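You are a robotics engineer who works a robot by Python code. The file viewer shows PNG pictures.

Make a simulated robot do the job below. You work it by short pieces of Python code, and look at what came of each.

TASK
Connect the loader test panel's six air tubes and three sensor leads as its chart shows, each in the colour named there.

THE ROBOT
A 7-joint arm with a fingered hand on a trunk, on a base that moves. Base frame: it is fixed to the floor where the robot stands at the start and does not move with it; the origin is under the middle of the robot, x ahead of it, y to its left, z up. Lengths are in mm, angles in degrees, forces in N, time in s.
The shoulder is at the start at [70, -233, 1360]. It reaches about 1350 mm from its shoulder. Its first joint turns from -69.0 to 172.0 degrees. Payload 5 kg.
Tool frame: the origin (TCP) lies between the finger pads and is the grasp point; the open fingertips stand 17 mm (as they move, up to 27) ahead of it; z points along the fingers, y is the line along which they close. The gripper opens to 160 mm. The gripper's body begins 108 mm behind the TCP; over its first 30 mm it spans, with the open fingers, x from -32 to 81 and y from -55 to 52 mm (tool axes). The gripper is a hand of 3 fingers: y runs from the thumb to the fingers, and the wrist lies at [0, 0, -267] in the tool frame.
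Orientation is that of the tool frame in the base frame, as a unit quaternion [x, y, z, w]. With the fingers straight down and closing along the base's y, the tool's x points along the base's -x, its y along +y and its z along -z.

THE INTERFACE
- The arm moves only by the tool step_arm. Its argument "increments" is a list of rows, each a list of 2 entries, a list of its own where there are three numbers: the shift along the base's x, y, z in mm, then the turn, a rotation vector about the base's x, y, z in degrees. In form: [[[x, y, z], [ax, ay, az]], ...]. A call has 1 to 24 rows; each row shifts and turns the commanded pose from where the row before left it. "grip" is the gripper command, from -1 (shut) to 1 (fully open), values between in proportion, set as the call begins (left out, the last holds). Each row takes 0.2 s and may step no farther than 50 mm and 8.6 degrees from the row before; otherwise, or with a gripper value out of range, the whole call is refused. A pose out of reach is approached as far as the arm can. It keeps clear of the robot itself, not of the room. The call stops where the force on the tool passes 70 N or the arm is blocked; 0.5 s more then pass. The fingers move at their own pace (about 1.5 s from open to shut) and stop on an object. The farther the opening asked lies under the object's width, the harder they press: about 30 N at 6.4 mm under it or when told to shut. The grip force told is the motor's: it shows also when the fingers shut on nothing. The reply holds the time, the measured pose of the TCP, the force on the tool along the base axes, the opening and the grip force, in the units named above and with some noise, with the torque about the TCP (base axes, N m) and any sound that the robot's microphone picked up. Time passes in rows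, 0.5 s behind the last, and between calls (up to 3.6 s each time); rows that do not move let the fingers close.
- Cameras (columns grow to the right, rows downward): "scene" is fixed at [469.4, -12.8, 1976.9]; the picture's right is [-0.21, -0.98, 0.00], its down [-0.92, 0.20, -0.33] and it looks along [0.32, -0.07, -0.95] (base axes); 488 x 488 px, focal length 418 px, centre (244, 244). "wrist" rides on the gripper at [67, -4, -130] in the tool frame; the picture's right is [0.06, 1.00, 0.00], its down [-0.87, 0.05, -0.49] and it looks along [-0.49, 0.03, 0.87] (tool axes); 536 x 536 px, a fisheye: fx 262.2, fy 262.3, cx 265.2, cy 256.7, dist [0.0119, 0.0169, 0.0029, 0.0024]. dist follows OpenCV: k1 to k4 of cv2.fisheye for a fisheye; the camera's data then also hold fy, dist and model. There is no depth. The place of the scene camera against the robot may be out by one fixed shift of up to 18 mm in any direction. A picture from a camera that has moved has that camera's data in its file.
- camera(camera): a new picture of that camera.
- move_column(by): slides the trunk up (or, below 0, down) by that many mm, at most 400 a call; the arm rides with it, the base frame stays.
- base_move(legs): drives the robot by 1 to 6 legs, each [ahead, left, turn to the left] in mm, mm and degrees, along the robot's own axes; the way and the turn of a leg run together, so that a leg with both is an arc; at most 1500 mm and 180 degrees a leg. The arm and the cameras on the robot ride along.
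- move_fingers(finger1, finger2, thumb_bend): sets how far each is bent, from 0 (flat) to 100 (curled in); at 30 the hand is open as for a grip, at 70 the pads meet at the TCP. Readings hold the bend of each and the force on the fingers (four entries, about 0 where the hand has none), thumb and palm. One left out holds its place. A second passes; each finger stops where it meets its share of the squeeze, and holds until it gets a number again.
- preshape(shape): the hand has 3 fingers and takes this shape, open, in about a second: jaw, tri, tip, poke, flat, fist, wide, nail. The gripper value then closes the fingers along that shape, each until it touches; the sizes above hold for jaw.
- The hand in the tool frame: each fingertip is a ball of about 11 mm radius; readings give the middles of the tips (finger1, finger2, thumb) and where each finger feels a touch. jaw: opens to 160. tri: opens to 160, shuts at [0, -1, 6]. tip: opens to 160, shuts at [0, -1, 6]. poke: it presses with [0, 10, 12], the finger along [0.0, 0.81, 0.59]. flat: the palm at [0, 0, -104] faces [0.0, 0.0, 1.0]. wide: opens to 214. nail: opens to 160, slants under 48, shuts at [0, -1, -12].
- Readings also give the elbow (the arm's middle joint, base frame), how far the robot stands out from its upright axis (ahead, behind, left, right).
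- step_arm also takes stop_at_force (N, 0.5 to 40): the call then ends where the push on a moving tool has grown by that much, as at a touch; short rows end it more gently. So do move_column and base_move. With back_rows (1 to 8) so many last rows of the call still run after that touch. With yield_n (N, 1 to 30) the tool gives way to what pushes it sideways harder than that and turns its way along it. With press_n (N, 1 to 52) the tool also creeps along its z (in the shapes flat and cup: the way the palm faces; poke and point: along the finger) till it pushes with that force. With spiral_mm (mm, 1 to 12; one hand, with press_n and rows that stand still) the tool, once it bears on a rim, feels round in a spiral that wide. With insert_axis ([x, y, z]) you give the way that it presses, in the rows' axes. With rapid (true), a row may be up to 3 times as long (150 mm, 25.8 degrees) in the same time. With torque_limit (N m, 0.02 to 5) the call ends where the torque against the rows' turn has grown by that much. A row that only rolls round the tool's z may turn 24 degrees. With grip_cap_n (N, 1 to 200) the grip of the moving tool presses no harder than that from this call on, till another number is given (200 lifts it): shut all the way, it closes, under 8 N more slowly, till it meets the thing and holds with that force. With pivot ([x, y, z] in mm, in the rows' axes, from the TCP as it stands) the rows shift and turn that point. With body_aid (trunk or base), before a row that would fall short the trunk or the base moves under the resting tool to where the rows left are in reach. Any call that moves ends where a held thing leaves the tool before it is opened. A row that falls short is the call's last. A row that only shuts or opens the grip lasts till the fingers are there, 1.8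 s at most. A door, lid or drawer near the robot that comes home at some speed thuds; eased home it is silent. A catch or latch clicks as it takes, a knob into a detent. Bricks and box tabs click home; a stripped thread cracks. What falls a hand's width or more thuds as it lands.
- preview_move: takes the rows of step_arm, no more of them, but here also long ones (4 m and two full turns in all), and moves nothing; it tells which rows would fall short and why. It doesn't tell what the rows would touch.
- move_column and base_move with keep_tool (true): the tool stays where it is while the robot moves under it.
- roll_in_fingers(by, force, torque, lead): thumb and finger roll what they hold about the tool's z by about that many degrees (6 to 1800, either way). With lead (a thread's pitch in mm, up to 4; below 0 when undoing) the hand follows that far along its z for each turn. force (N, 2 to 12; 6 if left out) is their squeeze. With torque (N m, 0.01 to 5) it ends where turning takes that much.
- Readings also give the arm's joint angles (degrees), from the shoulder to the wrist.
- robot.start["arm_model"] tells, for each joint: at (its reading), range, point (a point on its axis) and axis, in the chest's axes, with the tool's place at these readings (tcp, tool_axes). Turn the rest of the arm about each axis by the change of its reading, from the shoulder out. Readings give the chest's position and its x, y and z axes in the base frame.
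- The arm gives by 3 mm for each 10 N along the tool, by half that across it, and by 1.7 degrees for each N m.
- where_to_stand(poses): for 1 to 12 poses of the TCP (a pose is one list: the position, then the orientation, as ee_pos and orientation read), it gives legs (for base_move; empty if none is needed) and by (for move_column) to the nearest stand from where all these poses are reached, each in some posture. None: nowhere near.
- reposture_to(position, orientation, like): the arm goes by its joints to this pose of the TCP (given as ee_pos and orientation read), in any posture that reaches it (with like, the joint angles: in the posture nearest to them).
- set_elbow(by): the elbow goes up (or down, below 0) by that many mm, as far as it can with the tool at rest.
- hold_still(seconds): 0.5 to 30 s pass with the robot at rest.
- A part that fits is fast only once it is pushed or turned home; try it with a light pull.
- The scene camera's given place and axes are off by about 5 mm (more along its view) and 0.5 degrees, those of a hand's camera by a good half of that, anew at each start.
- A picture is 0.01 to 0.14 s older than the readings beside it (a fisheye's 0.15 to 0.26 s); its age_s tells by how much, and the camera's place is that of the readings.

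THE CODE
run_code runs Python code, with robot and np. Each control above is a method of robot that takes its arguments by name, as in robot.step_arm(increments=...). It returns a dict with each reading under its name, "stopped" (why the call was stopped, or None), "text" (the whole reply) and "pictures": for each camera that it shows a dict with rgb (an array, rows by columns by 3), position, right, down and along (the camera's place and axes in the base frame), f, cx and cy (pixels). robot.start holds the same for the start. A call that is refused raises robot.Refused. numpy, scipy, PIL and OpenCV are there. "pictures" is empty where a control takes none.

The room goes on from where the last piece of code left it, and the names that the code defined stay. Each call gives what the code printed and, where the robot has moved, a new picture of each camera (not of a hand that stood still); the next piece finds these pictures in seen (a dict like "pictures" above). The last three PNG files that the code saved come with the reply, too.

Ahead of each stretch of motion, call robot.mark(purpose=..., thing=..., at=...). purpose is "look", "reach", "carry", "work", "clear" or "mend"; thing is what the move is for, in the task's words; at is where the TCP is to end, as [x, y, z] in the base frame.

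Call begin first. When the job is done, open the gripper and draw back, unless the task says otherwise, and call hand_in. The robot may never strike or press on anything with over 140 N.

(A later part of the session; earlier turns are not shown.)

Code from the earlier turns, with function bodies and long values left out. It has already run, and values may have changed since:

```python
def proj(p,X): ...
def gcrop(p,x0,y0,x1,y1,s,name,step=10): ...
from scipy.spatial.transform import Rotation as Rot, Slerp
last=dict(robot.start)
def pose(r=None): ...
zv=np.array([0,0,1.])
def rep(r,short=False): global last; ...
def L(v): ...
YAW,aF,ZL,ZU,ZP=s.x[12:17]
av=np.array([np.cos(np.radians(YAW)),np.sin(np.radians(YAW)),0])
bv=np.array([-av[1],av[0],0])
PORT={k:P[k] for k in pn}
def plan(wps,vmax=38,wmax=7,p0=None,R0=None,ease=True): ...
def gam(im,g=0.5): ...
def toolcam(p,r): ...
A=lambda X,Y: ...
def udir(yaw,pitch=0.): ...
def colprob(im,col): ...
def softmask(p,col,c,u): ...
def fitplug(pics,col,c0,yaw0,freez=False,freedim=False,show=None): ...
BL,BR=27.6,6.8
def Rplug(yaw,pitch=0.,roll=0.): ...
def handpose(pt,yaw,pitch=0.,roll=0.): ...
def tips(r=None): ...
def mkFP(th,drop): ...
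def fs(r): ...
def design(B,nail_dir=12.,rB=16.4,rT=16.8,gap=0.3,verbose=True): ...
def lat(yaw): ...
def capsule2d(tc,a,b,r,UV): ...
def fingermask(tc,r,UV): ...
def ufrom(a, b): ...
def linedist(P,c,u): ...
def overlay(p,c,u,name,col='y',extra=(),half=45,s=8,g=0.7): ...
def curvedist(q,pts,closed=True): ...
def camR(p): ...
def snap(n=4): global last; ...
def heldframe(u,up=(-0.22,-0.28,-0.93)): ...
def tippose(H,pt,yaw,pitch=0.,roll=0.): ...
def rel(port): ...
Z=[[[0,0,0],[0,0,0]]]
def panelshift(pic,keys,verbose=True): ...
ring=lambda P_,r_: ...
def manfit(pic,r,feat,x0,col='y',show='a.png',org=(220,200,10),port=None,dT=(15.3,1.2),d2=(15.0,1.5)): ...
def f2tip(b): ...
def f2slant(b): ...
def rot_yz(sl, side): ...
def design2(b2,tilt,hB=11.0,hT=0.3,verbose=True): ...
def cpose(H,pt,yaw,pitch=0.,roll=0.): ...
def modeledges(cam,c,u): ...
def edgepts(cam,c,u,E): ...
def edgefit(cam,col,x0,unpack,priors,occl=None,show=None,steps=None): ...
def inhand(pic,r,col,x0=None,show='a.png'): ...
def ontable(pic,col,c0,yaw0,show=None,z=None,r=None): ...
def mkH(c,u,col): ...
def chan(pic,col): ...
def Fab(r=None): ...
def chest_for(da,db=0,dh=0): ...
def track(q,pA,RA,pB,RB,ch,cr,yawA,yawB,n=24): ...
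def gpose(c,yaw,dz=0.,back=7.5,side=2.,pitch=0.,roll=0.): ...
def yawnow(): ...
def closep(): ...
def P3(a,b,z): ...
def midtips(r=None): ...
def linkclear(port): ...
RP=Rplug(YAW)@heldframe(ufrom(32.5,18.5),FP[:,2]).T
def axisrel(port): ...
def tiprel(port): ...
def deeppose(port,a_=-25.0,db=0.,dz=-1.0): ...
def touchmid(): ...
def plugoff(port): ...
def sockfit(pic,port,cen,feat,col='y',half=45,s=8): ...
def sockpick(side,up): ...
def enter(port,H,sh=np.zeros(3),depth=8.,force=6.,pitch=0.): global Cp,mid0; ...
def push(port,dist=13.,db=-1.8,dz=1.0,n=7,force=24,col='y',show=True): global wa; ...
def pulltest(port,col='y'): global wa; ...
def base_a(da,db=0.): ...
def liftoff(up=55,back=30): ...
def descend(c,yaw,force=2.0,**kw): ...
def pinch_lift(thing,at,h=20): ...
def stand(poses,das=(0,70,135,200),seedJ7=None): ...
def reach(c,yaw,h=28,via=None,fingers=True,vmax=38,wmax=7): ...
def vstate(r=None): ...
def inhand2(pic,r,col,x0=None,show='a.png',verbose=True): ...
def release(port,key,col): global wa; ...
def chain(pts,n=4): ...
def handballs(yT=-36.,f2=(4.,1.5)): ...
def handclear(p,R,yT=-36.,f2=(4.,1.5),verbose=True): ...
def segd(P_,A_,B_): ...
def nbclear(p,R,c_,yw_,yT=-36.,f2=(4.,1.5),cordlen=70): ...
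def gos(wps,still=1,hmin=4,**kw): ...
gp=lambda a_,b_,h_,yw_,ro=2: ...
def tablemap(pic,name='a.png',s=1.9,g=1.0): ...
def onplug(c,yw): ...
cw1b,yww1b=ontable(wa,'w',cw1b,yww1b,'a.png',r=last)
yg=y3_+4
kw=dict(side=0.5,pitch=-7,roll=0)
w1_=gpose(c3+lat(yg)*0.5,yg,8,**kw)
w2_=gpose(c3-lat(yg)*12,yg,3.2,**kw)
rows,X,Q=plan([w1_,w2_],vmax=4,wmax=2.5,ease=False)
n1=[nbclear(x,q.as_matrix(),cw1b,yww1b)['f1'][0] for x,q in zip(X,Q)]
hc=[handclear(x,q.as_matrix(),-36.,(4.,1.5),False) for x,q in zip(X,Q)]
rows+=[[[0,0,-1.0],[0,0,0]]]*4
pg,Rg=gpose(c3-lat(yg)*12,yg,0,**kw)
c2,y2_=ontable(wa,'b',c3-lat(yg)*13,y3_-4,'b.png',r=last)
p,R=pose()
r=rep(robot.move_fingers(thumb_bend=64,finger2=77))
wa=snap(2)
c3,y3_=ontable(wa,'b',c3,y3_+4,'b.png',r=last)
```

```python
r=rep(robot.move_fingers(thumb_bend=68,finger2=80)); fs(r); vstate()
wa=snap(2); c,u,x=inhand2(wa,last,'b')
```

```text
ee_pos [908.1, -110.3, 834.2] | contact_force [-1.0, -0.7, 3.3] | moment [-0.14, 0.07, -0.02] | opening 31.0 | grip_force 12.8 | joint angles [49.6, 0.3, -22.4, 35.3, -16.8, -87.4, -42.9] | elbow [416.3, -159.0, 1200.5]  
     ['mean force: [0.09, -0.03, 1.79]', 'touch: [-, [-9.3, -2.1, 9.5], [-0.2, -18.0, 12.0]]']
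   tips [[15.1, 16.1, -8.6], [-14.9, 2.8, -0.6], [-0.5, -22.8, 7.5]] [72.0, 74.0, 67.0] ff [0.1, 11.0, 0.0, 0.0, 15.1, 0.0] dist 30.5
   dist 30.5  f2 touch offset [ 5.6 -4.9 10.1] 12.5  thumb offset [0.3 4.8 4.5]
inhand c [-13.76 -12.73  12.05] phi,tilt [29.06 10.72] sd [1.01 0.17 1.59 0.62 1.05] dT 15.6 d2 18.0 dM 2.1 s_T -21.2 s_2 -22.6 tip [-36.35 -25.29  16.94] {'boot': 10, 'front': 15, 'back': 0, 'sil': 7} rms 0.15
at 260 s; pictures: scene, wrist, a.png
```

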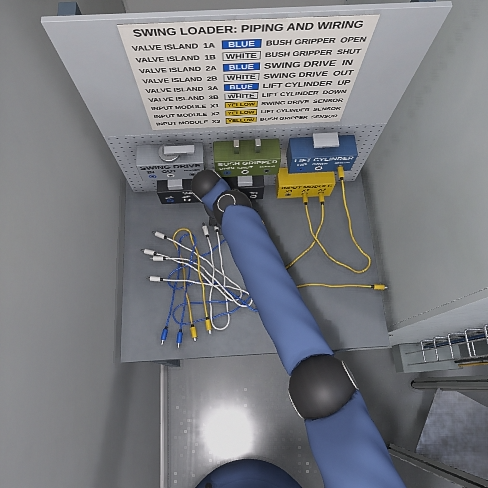

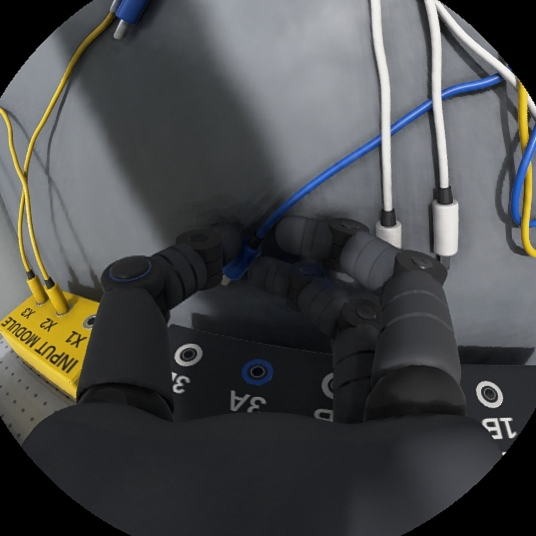

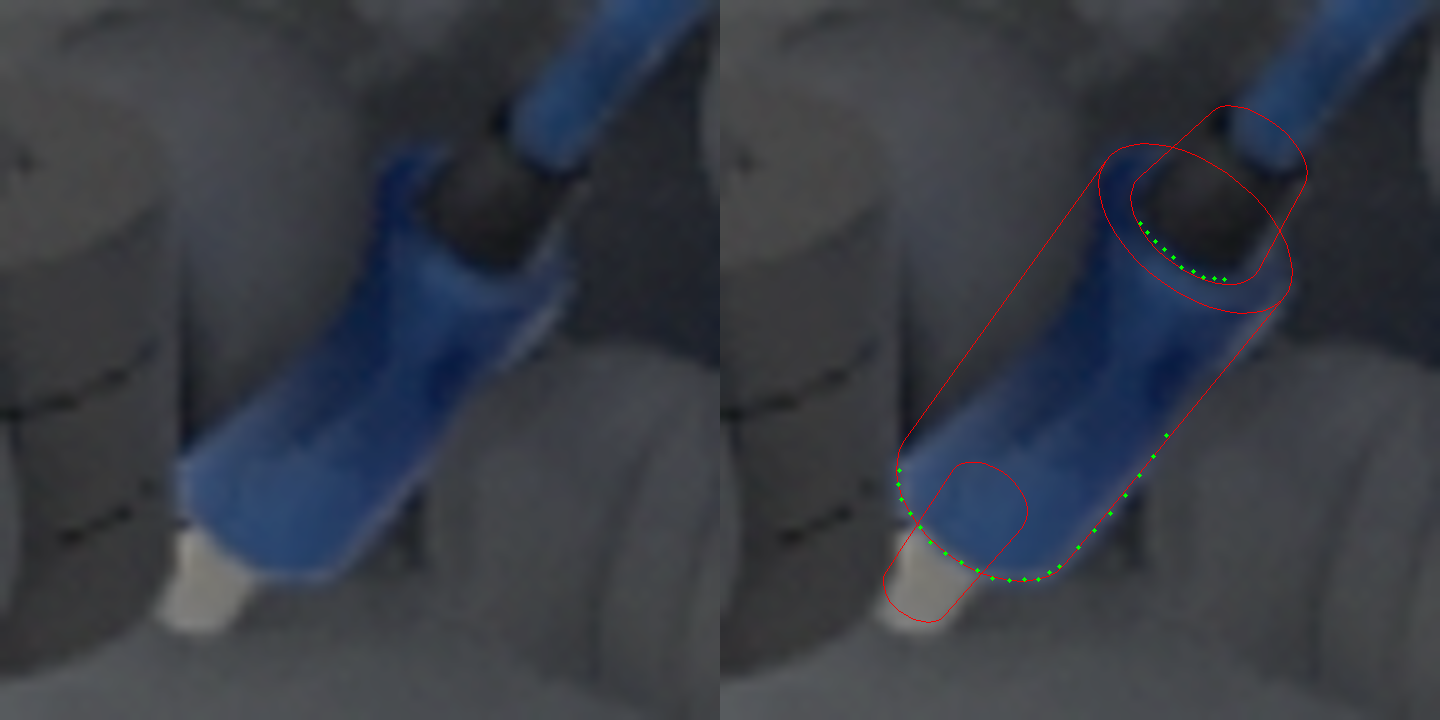

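```python
robot.mark(purpose='carry',thing='blue air tube end to 3A',at=L(PORT['3A']-av*30))
r=rep(robot.step_arm(increments=[[L(zv*3-av*1),[0,0,0]],[L(zv*4-av*3),[0,0,0]],[L(zv*4-av*4),[0,0,0]]]+Z)); fs(r); vstate()
wa=snap(2); c,u,x=inhand2(wa,last,'b',x0=x)
```

```text
ee_pos [899.5, -109.6, 843.1] | contact_force [1.5, 0.6, 0.5] | moment [0.04, 0.02, -0.02] | opening 30.4 | grip_force 11.5 | joint angles [47.6, 0.8, -21.3, 40.1, -17.8, -90.3, -42.4] | elbow [406.6, -164.1, 1188.3]  
     ['touch: [-, [-9.6, -1.1, 10.2], [-4.3, -14.2, 9.2]]', "joints allow a turn about the tool's z of: [290.0, -170.0]"]
   tips [[15.1, 16.1, -8.6], [-14.9, 2.8, -0.6], [-0.2, -22.1, 7.8]] [72.0, 74.0, 68.0] ff [0.0, 11.3, 0.1, 0.0, 11.2, 0.0] dist 30.1
   dist 30.1  f2 touch offset [ 5.3 -3.9 10.8] 12.6  thumb offset [-4.1  7.9  1.4]
inhand c [-13.63 -11.86  11.96] phi,tilt [28.73 11.44] sd [0.93 0.18 1.48 0.76 1.  ] dT 15.7 d2 17.5 dM 0.8 s_T -21.3 s_2 -22.1 tip [-36.23 -24.25  17.18] {'boot': 8, 'front': 16, 'back': 0, 'sil': 5} rms 0.17
at 261 s; pictures: scene, wrist, a.png
```

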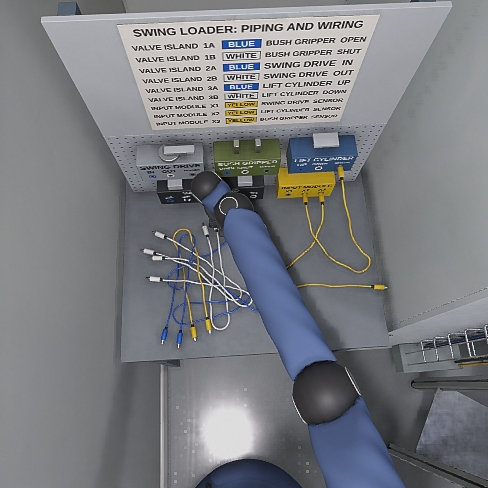

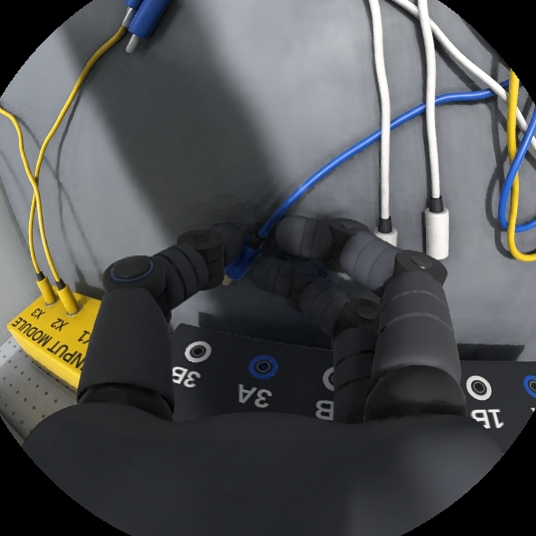

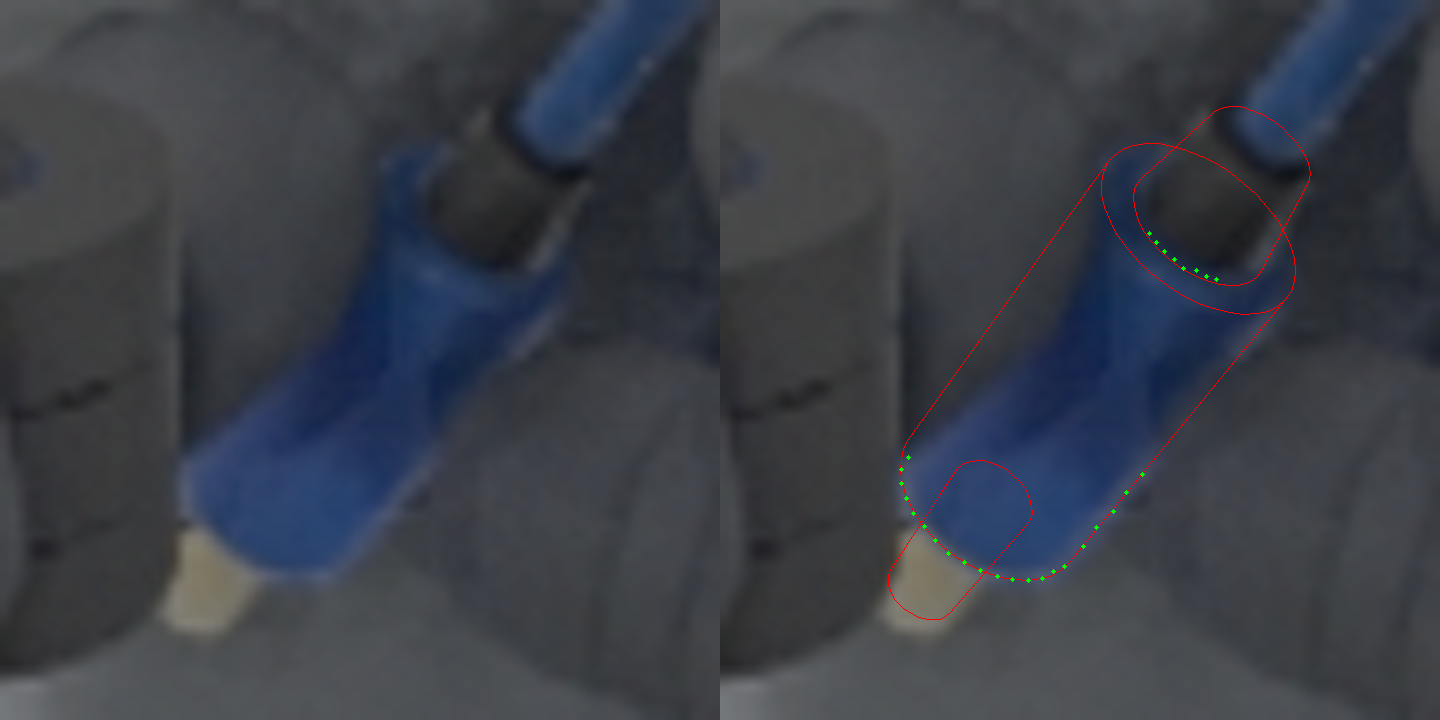

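```python
H=mkH(c,u,'b'); key='3A'; port=PORT[key]
r=gos([cpose(H,P3(912,12,858),-28,-2),tippose(H,port-av*20,YAW)],still=2,vmax=20,wmax=6); fs(r); vstate()
wa=snap(3); c,u,x=inhand2(wa,last,'b',x0=x); H=mkH(c,u,'b'); rel(port)
sh=panelshift(wa,['3B','3A','2B','X1'])
```

```text
sim end q [ 44.   5. -21.  53. -37. -87. -61.] min margin 23 min clear 15 rows 9
   hand clear start 12 min 14 end 31
ee_pos [902.1, -102.7, 882.9] | contact_force [-0.5, 0.8, 0.0] | moment [-0.03, 0.01, -0.04] | opening 30.1 | grip_force 11.8 | joint angles [43.1, 4.5, -20.4, 54.5, -37.9, -88.1, -60.1] | elbow [375.5, -201.9, 1155.8]  
     ['mean force: [-0.03, 0.56, -0.23]', 'touch: [-, [-7.9, -0.9, 10.7], [-4.0, -13.9, 9.0]]', "joints allow a turn about the tool's z of: [340.0, -210.0]"]
   tips [[15.1, 16.1, -8.6], [-15.4, 3.7, -0.5], [-0.2, -22.1, 7.8]] [72.0, 74.0, 68.0] ff [0.1, 11.8, 0.0, 0.1, 11.5, 0.0] dist 31.1
   dist 31.1  f2 touch offset [ 7.5 -4.6 11.2] 14.2  thumb offset [-3.8  8.2  1.2]
inhand c [-13.71 -11.65  12.26] phi,tilt [29.48  9.68] sd [0.57 0.1  0.9  0.39 0.72] dT 16.1 d2 18.3 dM 0.9 s_T -21.1 s_2 -21.9 tip [-36.28 -24.41  16.68] {'boot': 17, 'front': 16, 'back': 5, 'sil': 9} rms 0.28
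   tip rel. port: along -20.3 left -1.5 up 0.1 | yaw -0.2 pitch 1.8
   panel shift a,b,z [ 1.66  1.66 -1.29] sd [0.16 0.08 0.14] ['3A', '2B', 'X1'] cost 4.4
at 264 s; pictures: scene, wrist, a.png
```

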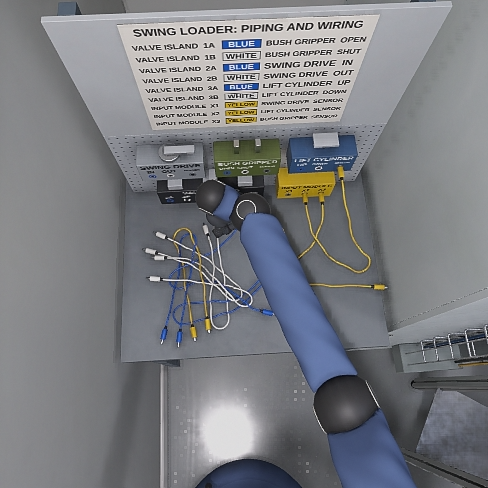

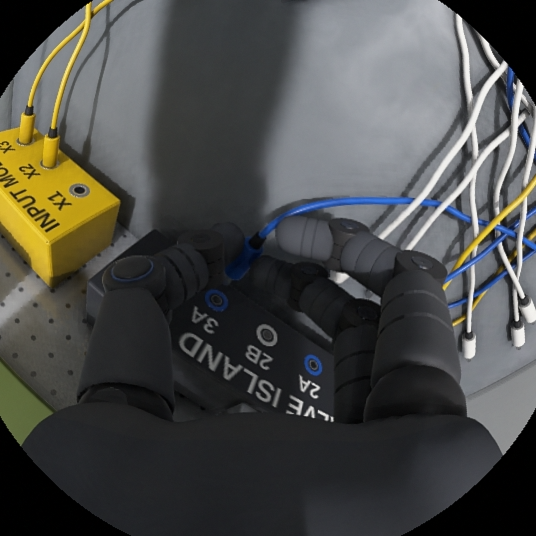

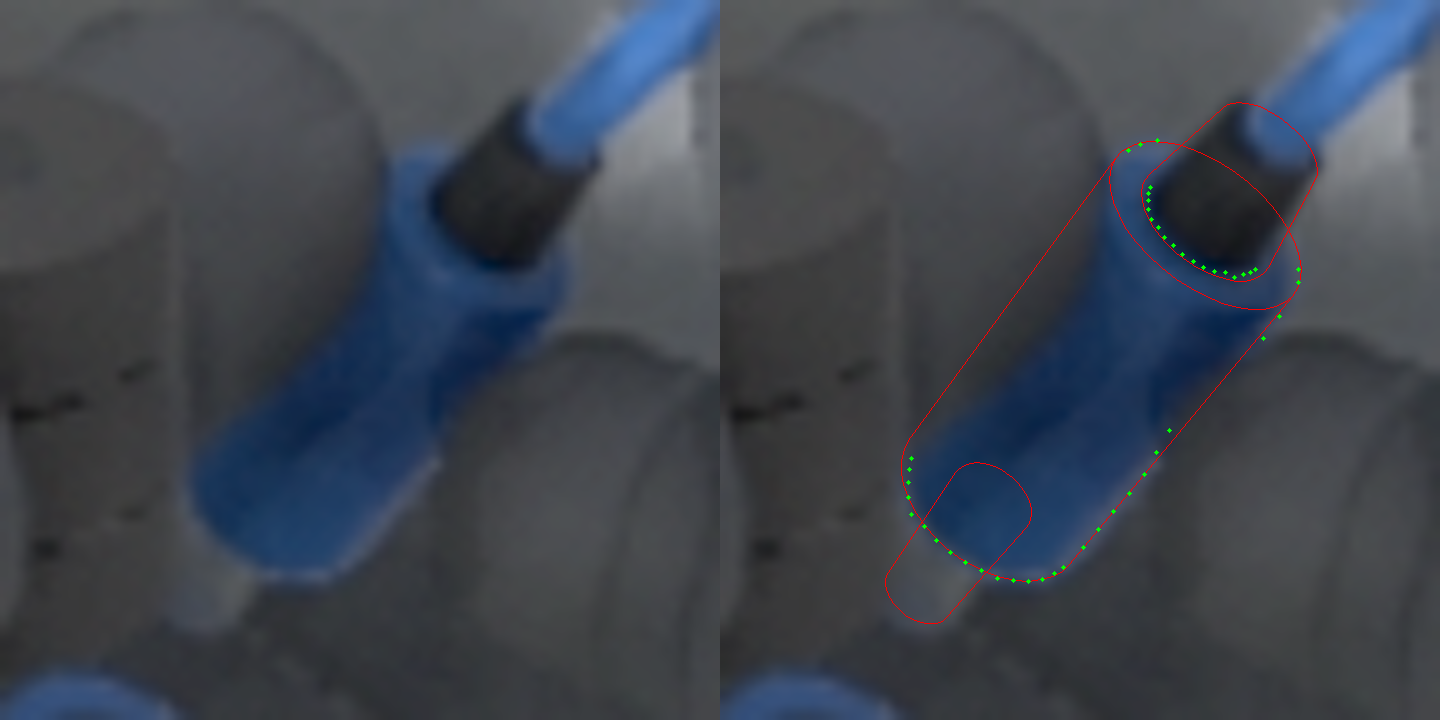

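```python
def enter2(port,H,sh=np.zeros(3),depth=8.,force=6.,pitch=0.,roll=0.):
    global Cp,mid0
    mid0=midtips(); Cp=H['c']+H['u']*((mid0-H['c'])@H['u'])
    pt=port+sh-av*(sh@av)
    w1=tippose(H,pt-av*5,YAW,pitch,roll); w2=tippose(H,pt+av*depth,YAW,pitch,roll)
    rows1,X,Q=plan([w1],vmax=5,wmax=2,ease=False)
    rows2,X,Q=plan([w2],vmax=2.6,wmax=2,p0=w1[0],R0=w1[1],ease=False)
    r=rep(robot.step_arm(increments=rows1+rows2+Z,stop_at_force=force)); fs(r); Fab(r)
    return r
robot.mark(purpose='work',thing='blue air tube into 3A',at=L(tippose(H,port+av*12,YAW)[0]))
r=enter2(port,H,sh*0.75,depth=9.); vstate(); rel(port)
wa=snap(3); c,u,x=inhand2(wa,last,'b',x0=x); H=mkH(c,u,'b'); rel(port); tiprel(port)
```

```text
ee_pos [931.7, -104.6, 881.2] | contact_force [-4.5, 1.3, -1.0] | moment [0.01, 0.04, -0.05] | opening 28.2 | grip_force 10.1 | joint angles [48.2, 3.6, -21.8, 45.2, -36.4, -84.5, -62.1] | elbow [410.0, -192.6, 1190.9]  
     ['touch: [-, [-9.1, -0.6, 10.3], [-4.2, -13.4, 9.0]]', "joints allow a turn about the tool's z of: [360.0, -200.0]"]
   tips [[15.1, 16.1, -8.6], [-14.8, 3.2, -1.2], [-0.2, -20.8, 9.0]] [72.0, 74.0, 69.0] ff [0.0, 11.0, 0.0, 0.0, 10.3, 0.0] dist 29.9
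   F mean a,b,z [-4.6  0.6 -1. ] now [-4.6  0.6 -1. ]
   dist 29.9  f2 touch offset [ 5.7 -3.8 11.5] 13.4  thumb offset [-4.   7.4  0. ]
   tip rel. port: along 8.5 left 0.9 up -0.8 | yaw 0.2 pitch 0.1
inhand c [-12.97 -11.82  11.83] phi,tilt [31.64  5.06] sd [2.33 0.31 4.63 0.95 2.39] dT 14.5 d2 18.5 dM 1.7 s_T -20.2 s_2 -21.2 tip [-35.28 -25.56  14.15] {'boot': 12, 'front': 0, 'back': 3, 'sil': 7} rms 0.14
   tip rel. port: along 7.0 left 1.3 up 1.7 | yaw -0.9 pitch 5.3
    f2 [-27.2  17.8   7.9] th [-26.2 -11.8   3.8] touch-f2 [-28.2   9.3  -2.4] touch-th [-26.4  -3.6   2. ]
at 266 s; pictures: scene, wrist, a.png
```

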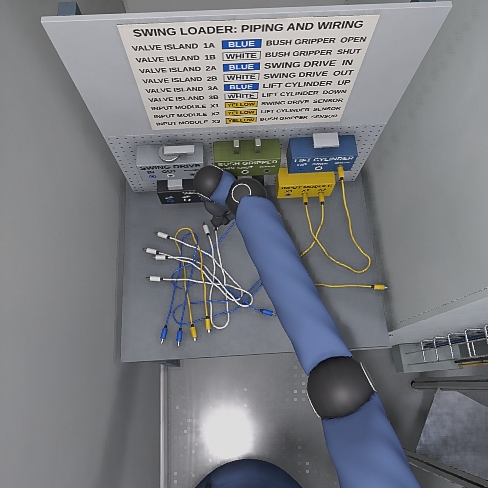

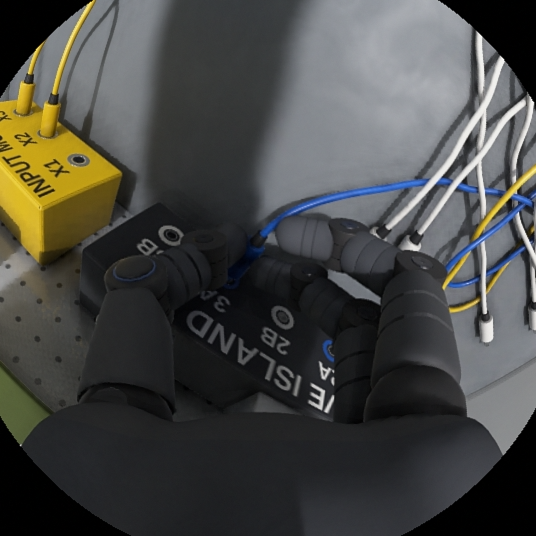

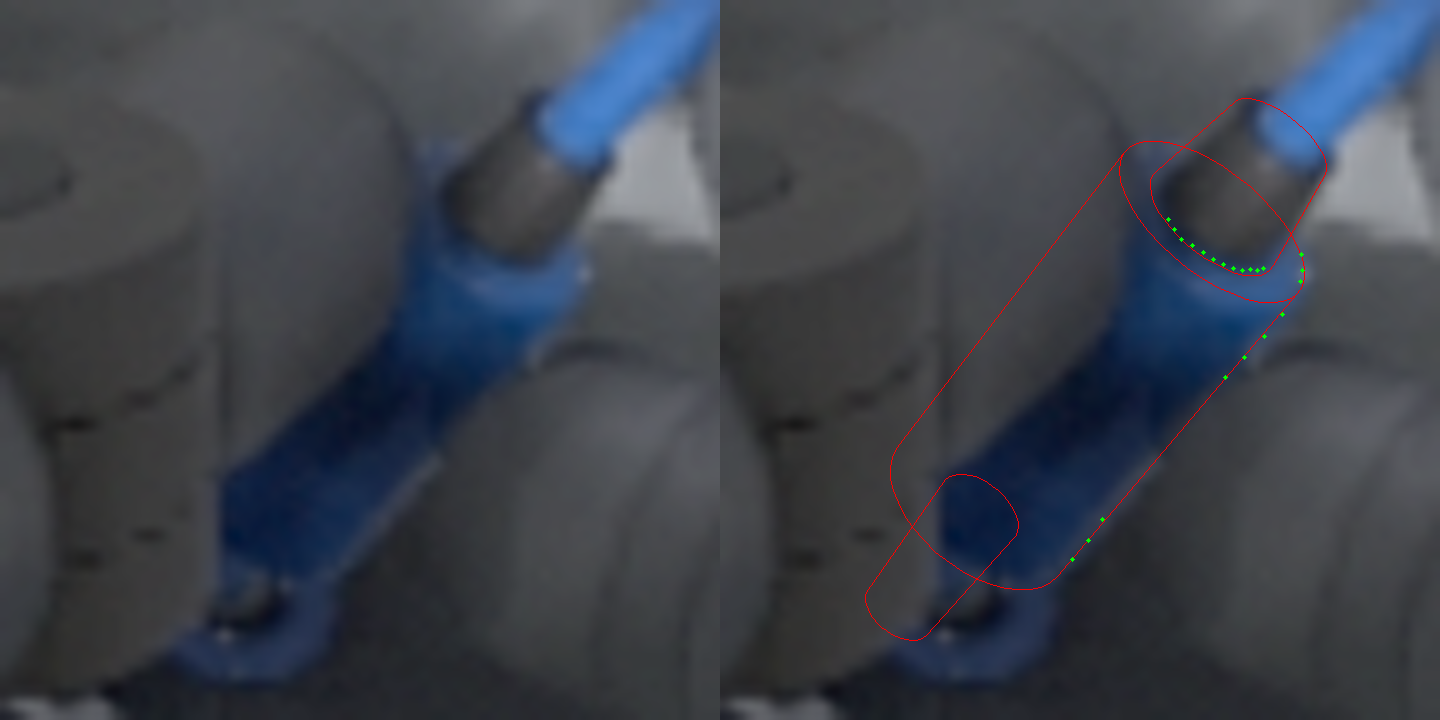

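```python
print(linkclear(port))
r=rep(robot.step_arm(increments=[[L(av*1.0),[0,0,0]]]*3+Z*2,stop_at_force=8)); fs(r); Fab(r); vstate()
wa=snap(3); tiprel(port); overlay(wa,port+sh-av*(BL/2),av,'a.png','b',extra=[ring(port+sh,9.6)]); print(linkclear(port))
```

```text
9.587027970778491
ee_pos [933.9, -104.0, 881.8] | contact_force [-6.6, 1.4, 0.0] | moment [-0.03, 0.05, -0.06] | opening 27.4 | grip_force 11.6 | joint angles [48.8, 3.5, -22.0, 44.1, -36.1, -84.0, -62.3] | elbow [411.3, -193.4, 1195.1]  
     ['mean force: [-5.98, 0.13, -0.2]', 'touch: [-, [-9.3, -1.5, 11.3], [-3.4, -13.2, 9.0]]', "joints allow a turn about the tool's z of: [360.0, -200.0]"]
   tips [[15.1, 16.1, -8.6], [-14.4, 3.4, -1.0], [0.5, -19.7, 7.2]] [72.0, 74.0, 69.0] ff [0.0, 10.8, 0.0, 0.1, 11.6, 0.0] dist 28.7
   F mean a,b,z [-5.9 -0.7 -0.2] now [-6.7  0.4  0. ]
   dist 28.7  f2 touch offset [ 5.1 -4.9 12.3] 14.2  thumb offset [-3.9  6.5  1.8]
    f2 [-24.6  17.7   6.9] th [-24.8 -10.9   4.5] touch-f2 [-24.5   8.5  -3.9] touch-th [-24.3  -3.8   1.2]
6.811349240936051
at 267 s; pictures: scene, wrist, a.png
```

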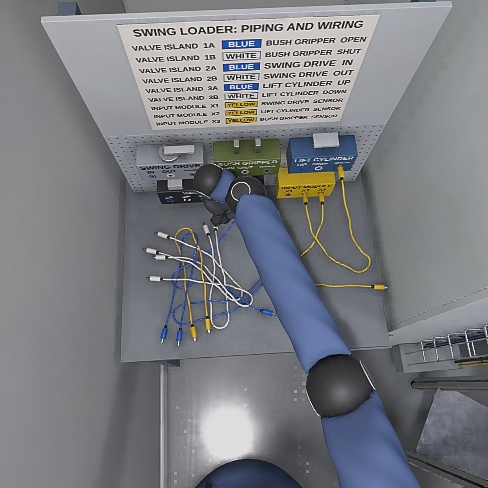

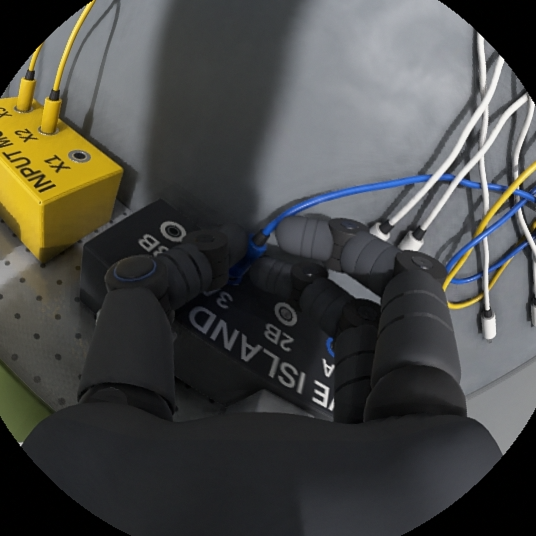

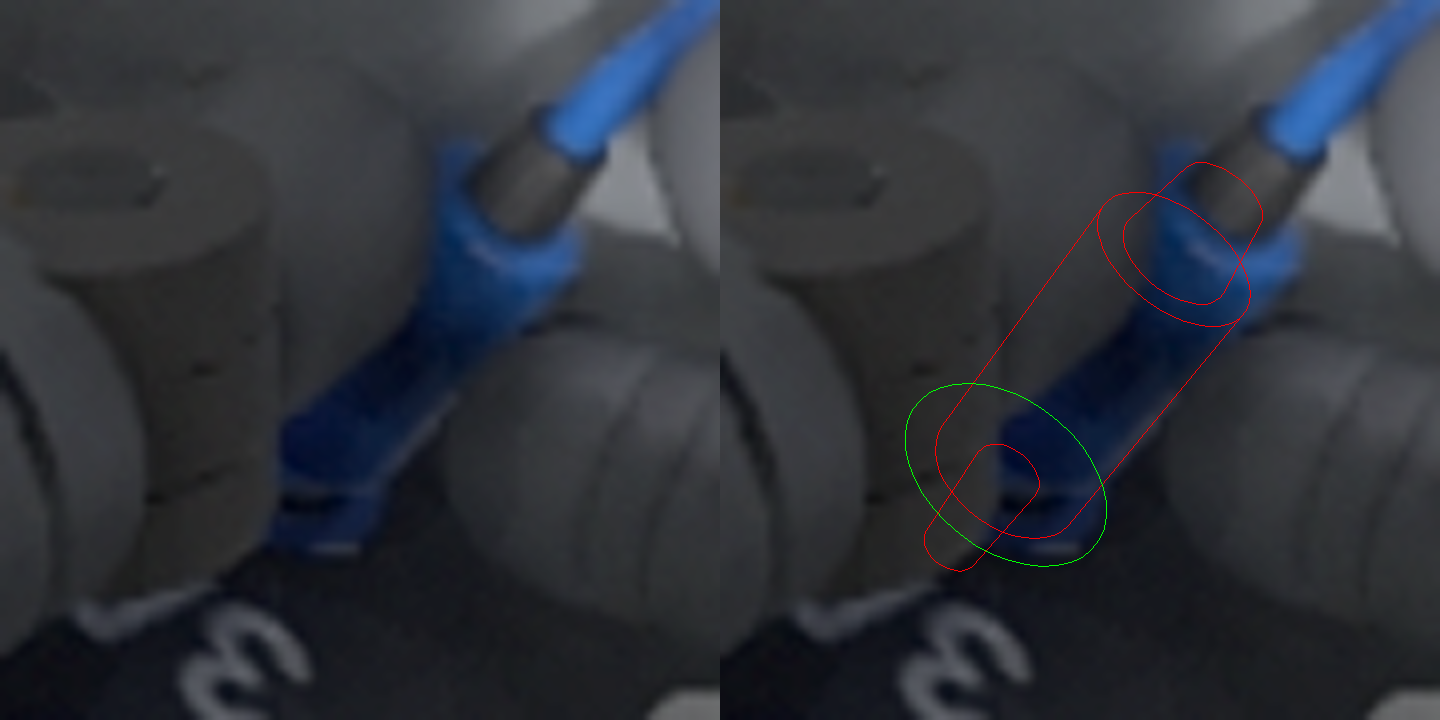

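```python
axis=port+sh-av*(sh@av)
r=rep(robot.move_fingers(thumb_bend=58.5,finger2=68)); fs(r); Fab(r)
wa=snap(3); tiprel(port); overlay(wa,axis-av*(BL/2+3),av,'a.png','b',extra=[ring(port+sh,9.6)]); print(linkclear(port))
```

```text
ee_pos [935.2, -104.1, 881.7] | contact_force [0.1, -0.8, -0.2] | moment [0.02, -0.05, -0.03] | opening 42.3 | grip_force 0.4 | joint angles [48.8, 3.6, -22.1, 44.2, -36.0, -83.9, -62.3] | elbow [413.0, -191.4, 1196.7]  
     ['mean force: [-1.7, 0.22, 0.03]', 'touch: [-, -, [-11.7, -61.3, -33.5]]']
   tips [[15.1, 16.1, -8.6], [-14.6, 15.1, 5.3], [0.9, -36.8, 4.4]] [72.0, 68.0, 58.0] ff [0.1, 0.0, 0.1, 0.0, 0.5, 0.0] dist 54.2
   F mean a,b,z [-1.7 -0.   0. ] now [ 0.2 -0.8 -0.2]
    f2 [-27.1  25.5  -1. ] th [-15.4 -25.5  13.1] touch-th [  0.8 -31.5  56.6]
0.015072928567184774
at 269 s; pictures: scene, wrist, a.png
```

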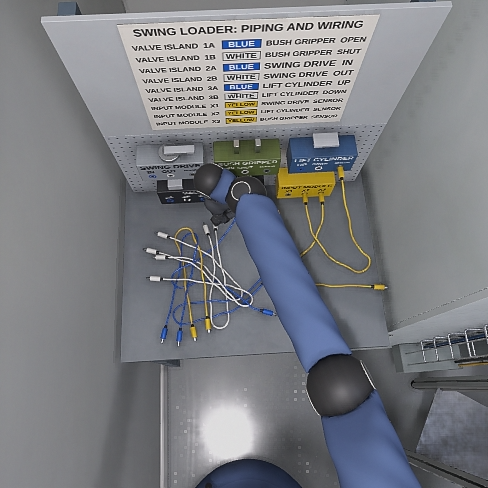

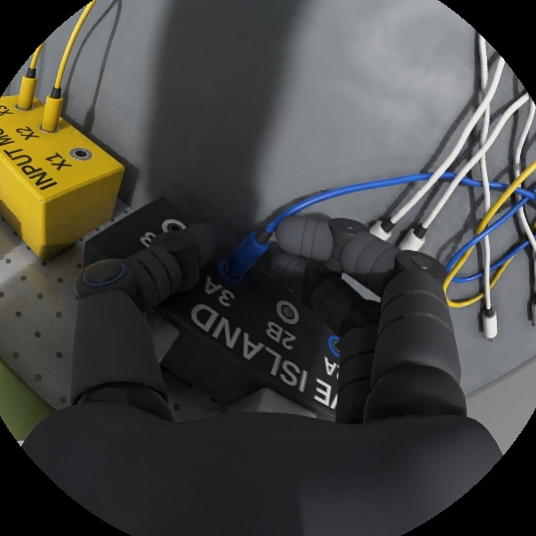

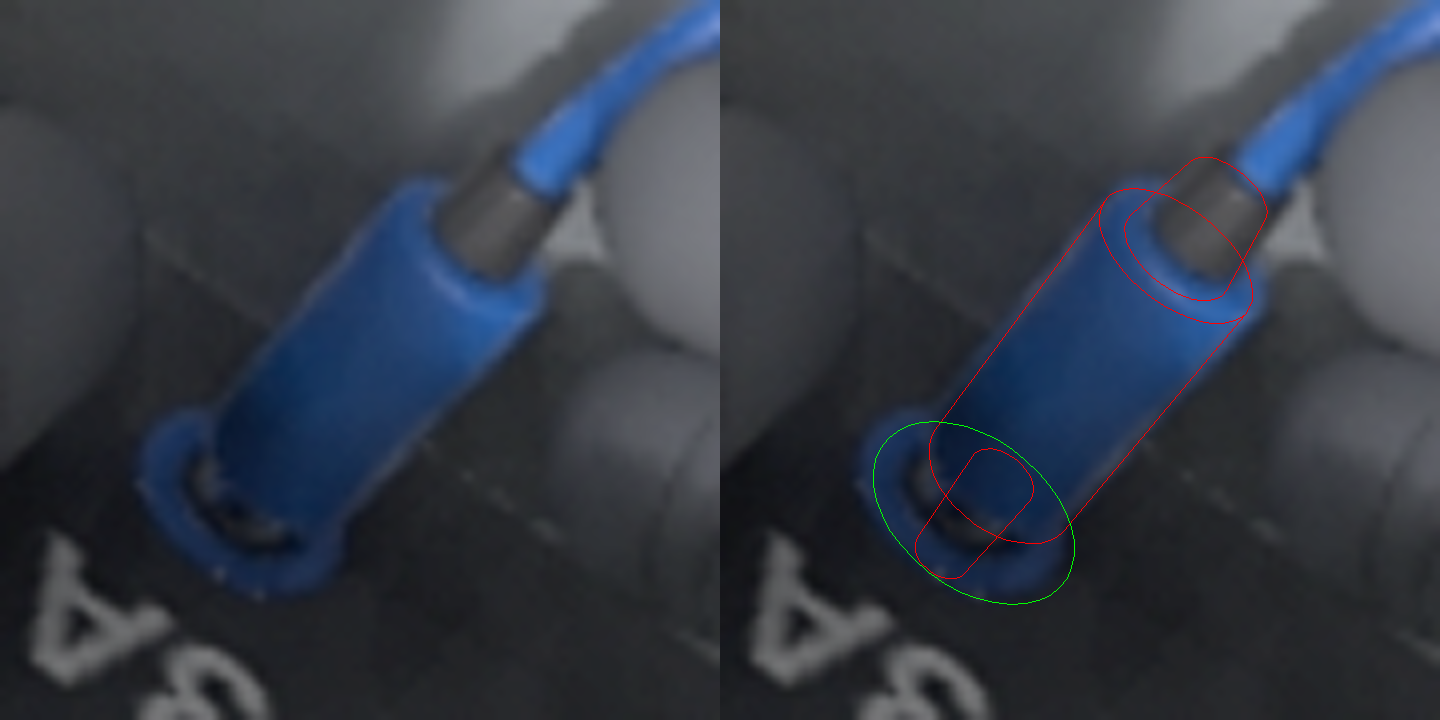

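```python
def regpose(axis,a=-26.5,db=15.5,dz=1.8,R=None):
    R=RP if R is None else R
    return axis+av*a+bv*db+zv*dz-R@np.array([-15,-3.3,-4.5]),R
pg,Rg=regpose(axis+bv*0.5,a=-27)
p,R=pose(); print((pg-p)@av,(pg-p)@bv,(pg-p)[2],np.degrees(Rot.from_matrix(Rg@R.T).as_rotvec()))
rows,X,Q=plan([(pg,Rg)],vmax=4,wmax=3,ease=False)
lk=np.array([-11.7,-61.3,-33.5]); print([round(-((x+q.as_matrix()@lk-port)@av),1) for x,q in zip(X,Q)])
print([nbclear(x,q.as_matrix(),axis-av*18.3,YAW,-36.8,(15.1,5.3)) for x,q in zip(X,Q)][-1])
```

```text
-6.057488195743126 4.244162331738083 -14.642223982104952 [-0.73 -7.73  4.56]
[np.float64(-0.8), np.float64(1.2), np.float64(3.2), np.float64(5.2), np.float64(7.2), np.float64(9.3)]
{'f1': (20.9, 2.3, 36.6), 'f2': (15.1, 19.3, 29.0), 'th': (2.8, 11.5, 43.1)}
at 269 s; pictures: none, as the robot has not moved
```

```python
r=rep(robot.step_arm(increments=rows+Z,stop_at_force=4)); fs(r)
assert not r['stopped']
r=rep(robot.move_fingers(thumb_bend=62,finger2=77)); fs(r); Fab(r); tiprel(port)
r=rep(robot.move_fingers(thumb_bend=65,finger2=80)); fs(r); F=Fab(r); vstate()
wa=snap(3); tiprel(port); overlay(wa,axis-av*(BL/2+4),av,'a.png','b',extra=[ring(port+sh,9.6)]); print(linkclear(port))
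```

```text
ee_pos [928.4, -98.8, 867.3] | contact_force [0.9, -0.3, 1.4] | moment [0.02, 0.02, -0.02] | opening 39.5 | grip_force 0.1 | joint angles [44.2, 7.6, -29.0, 53.7, -34.6, -78.0, -60.9] | elbow [381.1, -228.6, 1162.1]  
     ["joints allow a turn about the tool's z of: [250.0, -210.0]"]
   tips [[15.6, 15.2, -9.8], [-14.8, 13.8, 5.9], [0.3, -35.7, 5.2]] [72.0, 68.0, 58.0] ff [0.1, 0.0, 0.0, 0.0, 0.1, 0.0] dist 51.8
ee_pos [930.1, -100.7, 867.2] | contact_force [2.0, -2.1, 0.8] | moment [0.0, 0.09, -0.01] | opening 33.4 | grip_force 9.2 | joint angles [44.2, 7.6, -28.9, 53.7, -34.6, -78.1, -60.9] | elbow [384.8, -226.8, 1161.9]  
     ['mean force: [0.73, -1.4, 2.34]', 'touch: [-, [-9.9, -8.7, 1.7], [-6.0, -20.5, 3.3]]']
   tips [[15.6, 13.8, -10.7], [-14.8, -1.9, -5.3], [-0.3, -29.2, 4.9]] [73.0, 77.0, 62.0] ff [0.1, 8.7, 0.1, 0.1, 10.2, 0.0] dist 32.6
   F mean a,b,z [ 0.9 -1.3  2.3] now [ 2.3 -1.8  0.8]
    f2 [-28.2  17.5   1.2] th [-22.9 -14.5  -1.8] touch-f2 [-26.5   8.   -3.9] touch-th [-23.2  -3.9  -2.2]
ee_pos [930.2, -101.5, 868.9] | contact_force [3.3, -5.3, 3.4] | moment [-0.05, -0.02, -0.15] | opening 32.2 | grip_force 21.1 | joint angles [44.2, 7.6, -28.9, 53.7, -34.5, -78.1, -60.8] | elbow [384.8, -226.8, 1161.9]  
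     ['mean force: [2.31, -3.72, 2.25]', 'touch: [-, [-9.8, -5.2, 5.4], [-5.5, -19.4, 5.3]]']
   tips [[15.0, 16.2, -9.8], [-15.1, -1.2, -3.4], [0.1, -24.1, 6.8]] [72.0, 76.0, 66.0] ff [0.1, 20.3, 0.0, 0.0, 22.9, 0.1] dist 29.3
   F mean a,b,z [ 2.8 -3.3  2.2] now [ 4.  -4.8  3.4]
   dist 29.3  f2 touch offset [ 5.3 -4.   8.8] 11.0  thumb offset [-5.6  4.7 -1.5]
    f2 [-27.1  16.7  -0.2] th [-24.6 -12.2  -4.7] touch-f2 [-26.6   8.8  -7.9] touch-th [-22.9  -5.   -3.9]
13.57414372043477
at 272 s; pictures: scene, wrist, a.png
```

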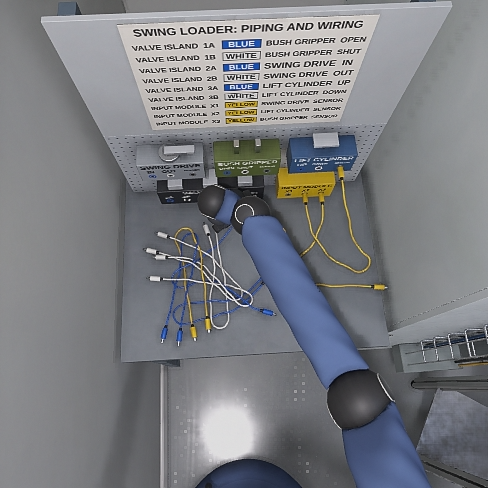

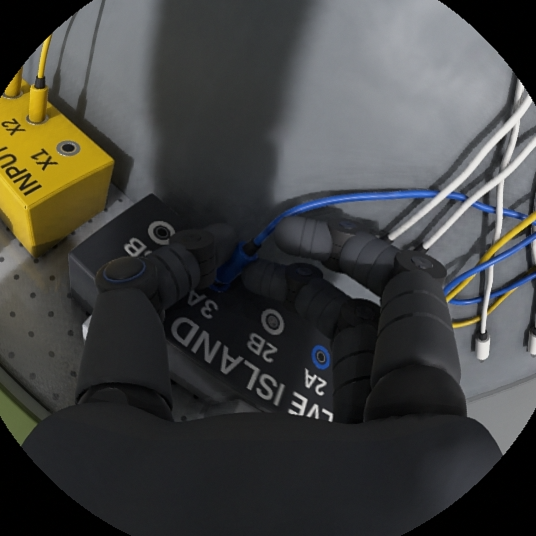

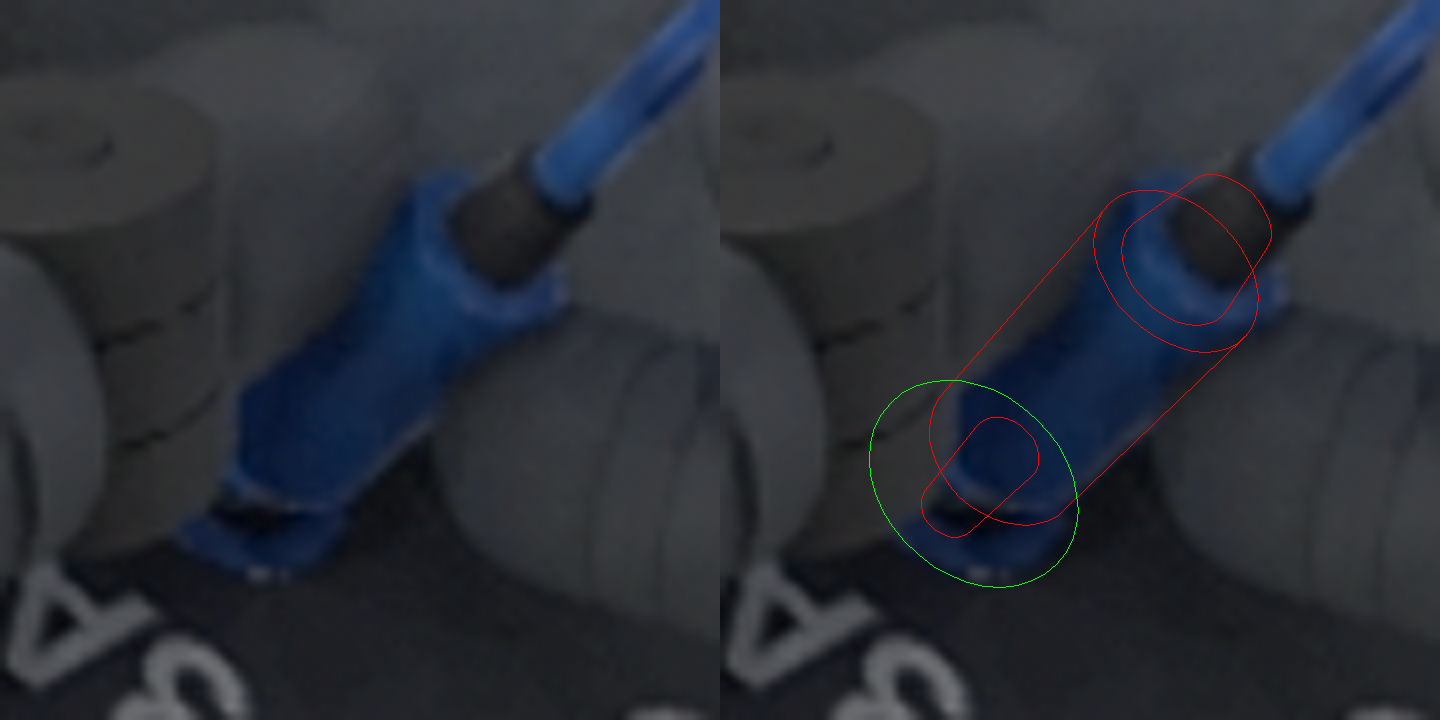

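```python
r=rep(robot.step_arm(increments=[[L(-bv*1.1+av*1.0+zv*0.7),[0,0,0]]]*3+Z*2)); fs(r); F=Fab(r); vstate()
ok=push(port,dist=9.5+F[0]/2.6,db=-1.0+F[1]/1.5,dz=0.5+F[2]/1.5,col='b'); print(ok); vstate()
```

```text
ee_pos [930.8, -103.3, 869.2] | contact_force [-4.4, -2.6, 0.8] | moment [0.03, 0.04, -0.13] | opening 31.1 | grip_force 21.8 | joint angles [44.4, 7.6, -28.6, 53.4, -34.7, -78.1, -61.0] | elbow [380.5, -226.1, 1166.4]  
     ['mean force: [-3.55, -2.56, 1.39]', 'touch: [-, [-9.0, -5.6, 4.8], [-4.7, -16.6, 4.6]]', "joints allow a turn about the tool's z of: [260.0, -210.0]"]
   tips [[15.9, 16.6, -9.4], [-14.4, 0.7, -4.0], [0.0, -23.4, 6.1]] [71.0, 75.0, 66.0] ff [0.0, 20.6, 0.1, 0.0, 22.2, 0.0] dist 29.8
   F mean a,b,z [-3.1 -3.1  1.4] now [-4.  -3.2  0.8]
   dist 29.8  f2 touch offset [ 5.4 -6.3  8.8] 12.1  thumb offset [-4.7  6.8 -1.5]
ee_pos [934.3, -106.7, 868.9] | contact_force [-20.4, 0.7, 1.0] | moment [0.04, 0.02, -0.2] | opening 29.9 | grip_force 25.1 | joint angles [45.0, 7.6, -28.8, 52.2, -34.6, -77.6, -61.2] | elbow [386.5, -224.6, 1168.6]  
     ['mean force: [-20.74, 1.25, 0.69]', 'touch: [-, [-9.6, -1.9, 1.4], [-4.6, -13.6, 4.0]]', "joints allow a turn about the tool's z of: [270.0, -200.0]"]
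   tips [[14.9, 19.6, -9.2], [-15.3, 3.0, -3.9], [0.3, -20.8, 5.9]] [71.0, 75.0, 67.0] ff [0.0, 24.8, 0.0, 0.0, 26.0, 0.0] dist 30.1
   F mean a,b,z [-20.7  -1.8   0.7] now [-20.3  -2.3   1. ]
    f2 [-25.9  17.    0.1] th [-23.3 -12.8  -3.7] touch-f2 [-26.3   8.8  -4.1] touch-th [-23.6  -3.9  -3.5]
   link 10.9
False
   dist 30.1  f2 touch offset [ 5.7 -4.9  5.3] 9.2  thumb offset [-4.9  7.2 -1.9]
at 275 s; pictures: scene, wrist, a.png
```

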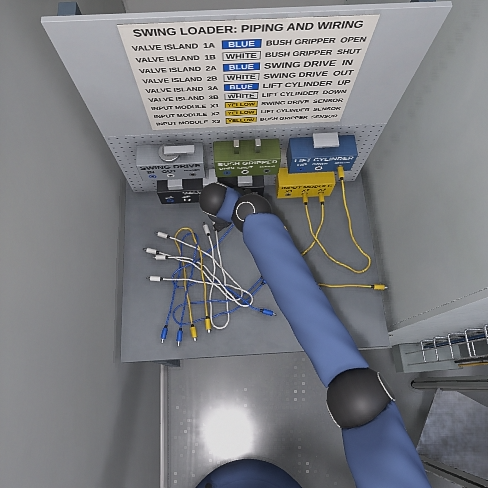

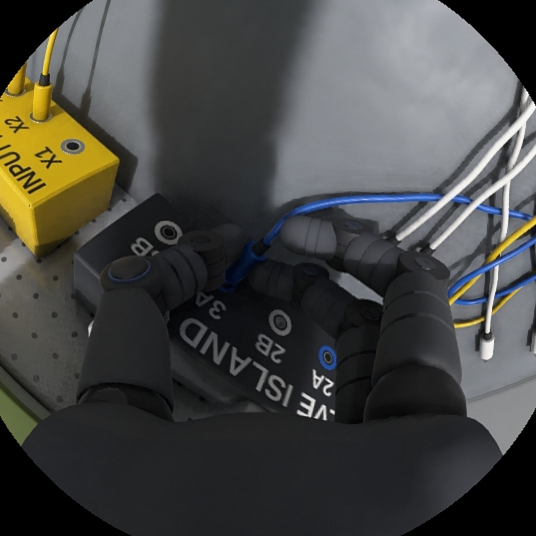

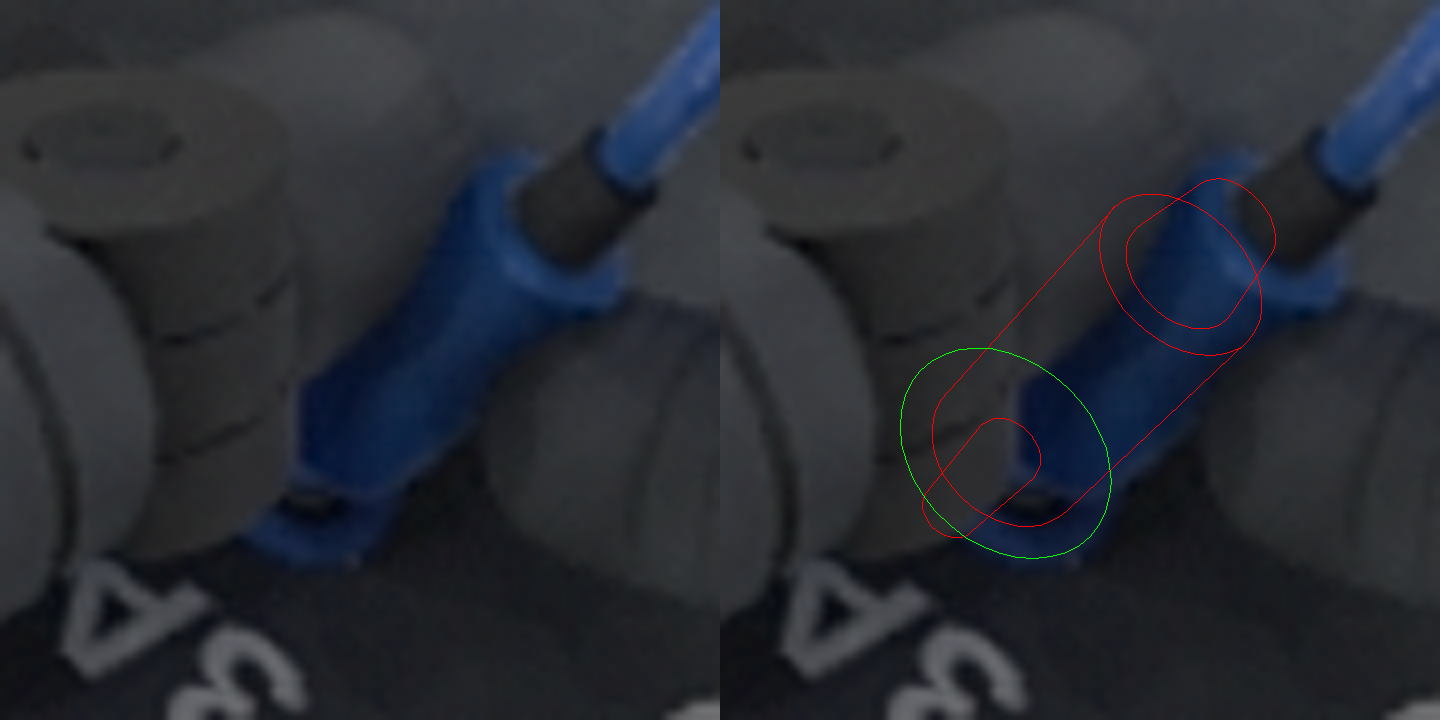

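```python
wa=snap(6)
sh2=panelshift(wa,['3B','2B','2A','X1'])
def autosock(pic,port,sh,col,x0=(4,0,0),show='a.png',r=None):
    r=r or last; tc=toolcam(pic,r); oc=lambda UV:fingermask(tc,r,UV)
    def un(x):
        P_=port+sh+bv*x[3]+zv*x[4]; u=udir(YAW+x[1],x[2]); return P_+av*2-u*(x[0]+2+BL/2),u
    x,cnt,rms,sd=edgefit(pic,col,np.r_[x0,0,0],un,lambda x:[x[1]/15,x[2]/15,x[3]/0.4,x[4]/0.4],oc,show)
    print('   socket fit gap %.1f yaw %.1f pitch %.1f db %.1f dz %.1f'%tuple(x),'sd',sd[:3].round(1),cnt,'rms %.2f'%rms); return x
xs=autosock(wa,port,sh2,'b',(5,-3,3))
uv=proj(wa,port+sh2).astype(int)
im=gam(wa['rgb'],0.55)
gcrop(im,uv[0]-35,uv[1]-55,uv[0]+55,uv[1]+25,12,'b.png')
uv=proj(wa,PORT['2A']+sh2).astype(int)
gcrop(im,uv[0]-70,uv[1]-55,uv[0]+20,uv[1]+25,12,'c.png')
```

```text
panel shift a,b,z [ 0.78  1.25 -0.78] sd [0.1  0.06 0.09] ['3B', '2B', '2A', 'X1'] cost 14.3
   socket fit gap 5.5 yaw -2.9 pitch 7.5 db 0.1 dz -0.0 sd [0.6 0.4 1.1] {'boot': 17, 'front': 1, 'back': 6, 'sil': 3} rms 0.14
at 275 s; pictures: a.png, b.png, c.png
```

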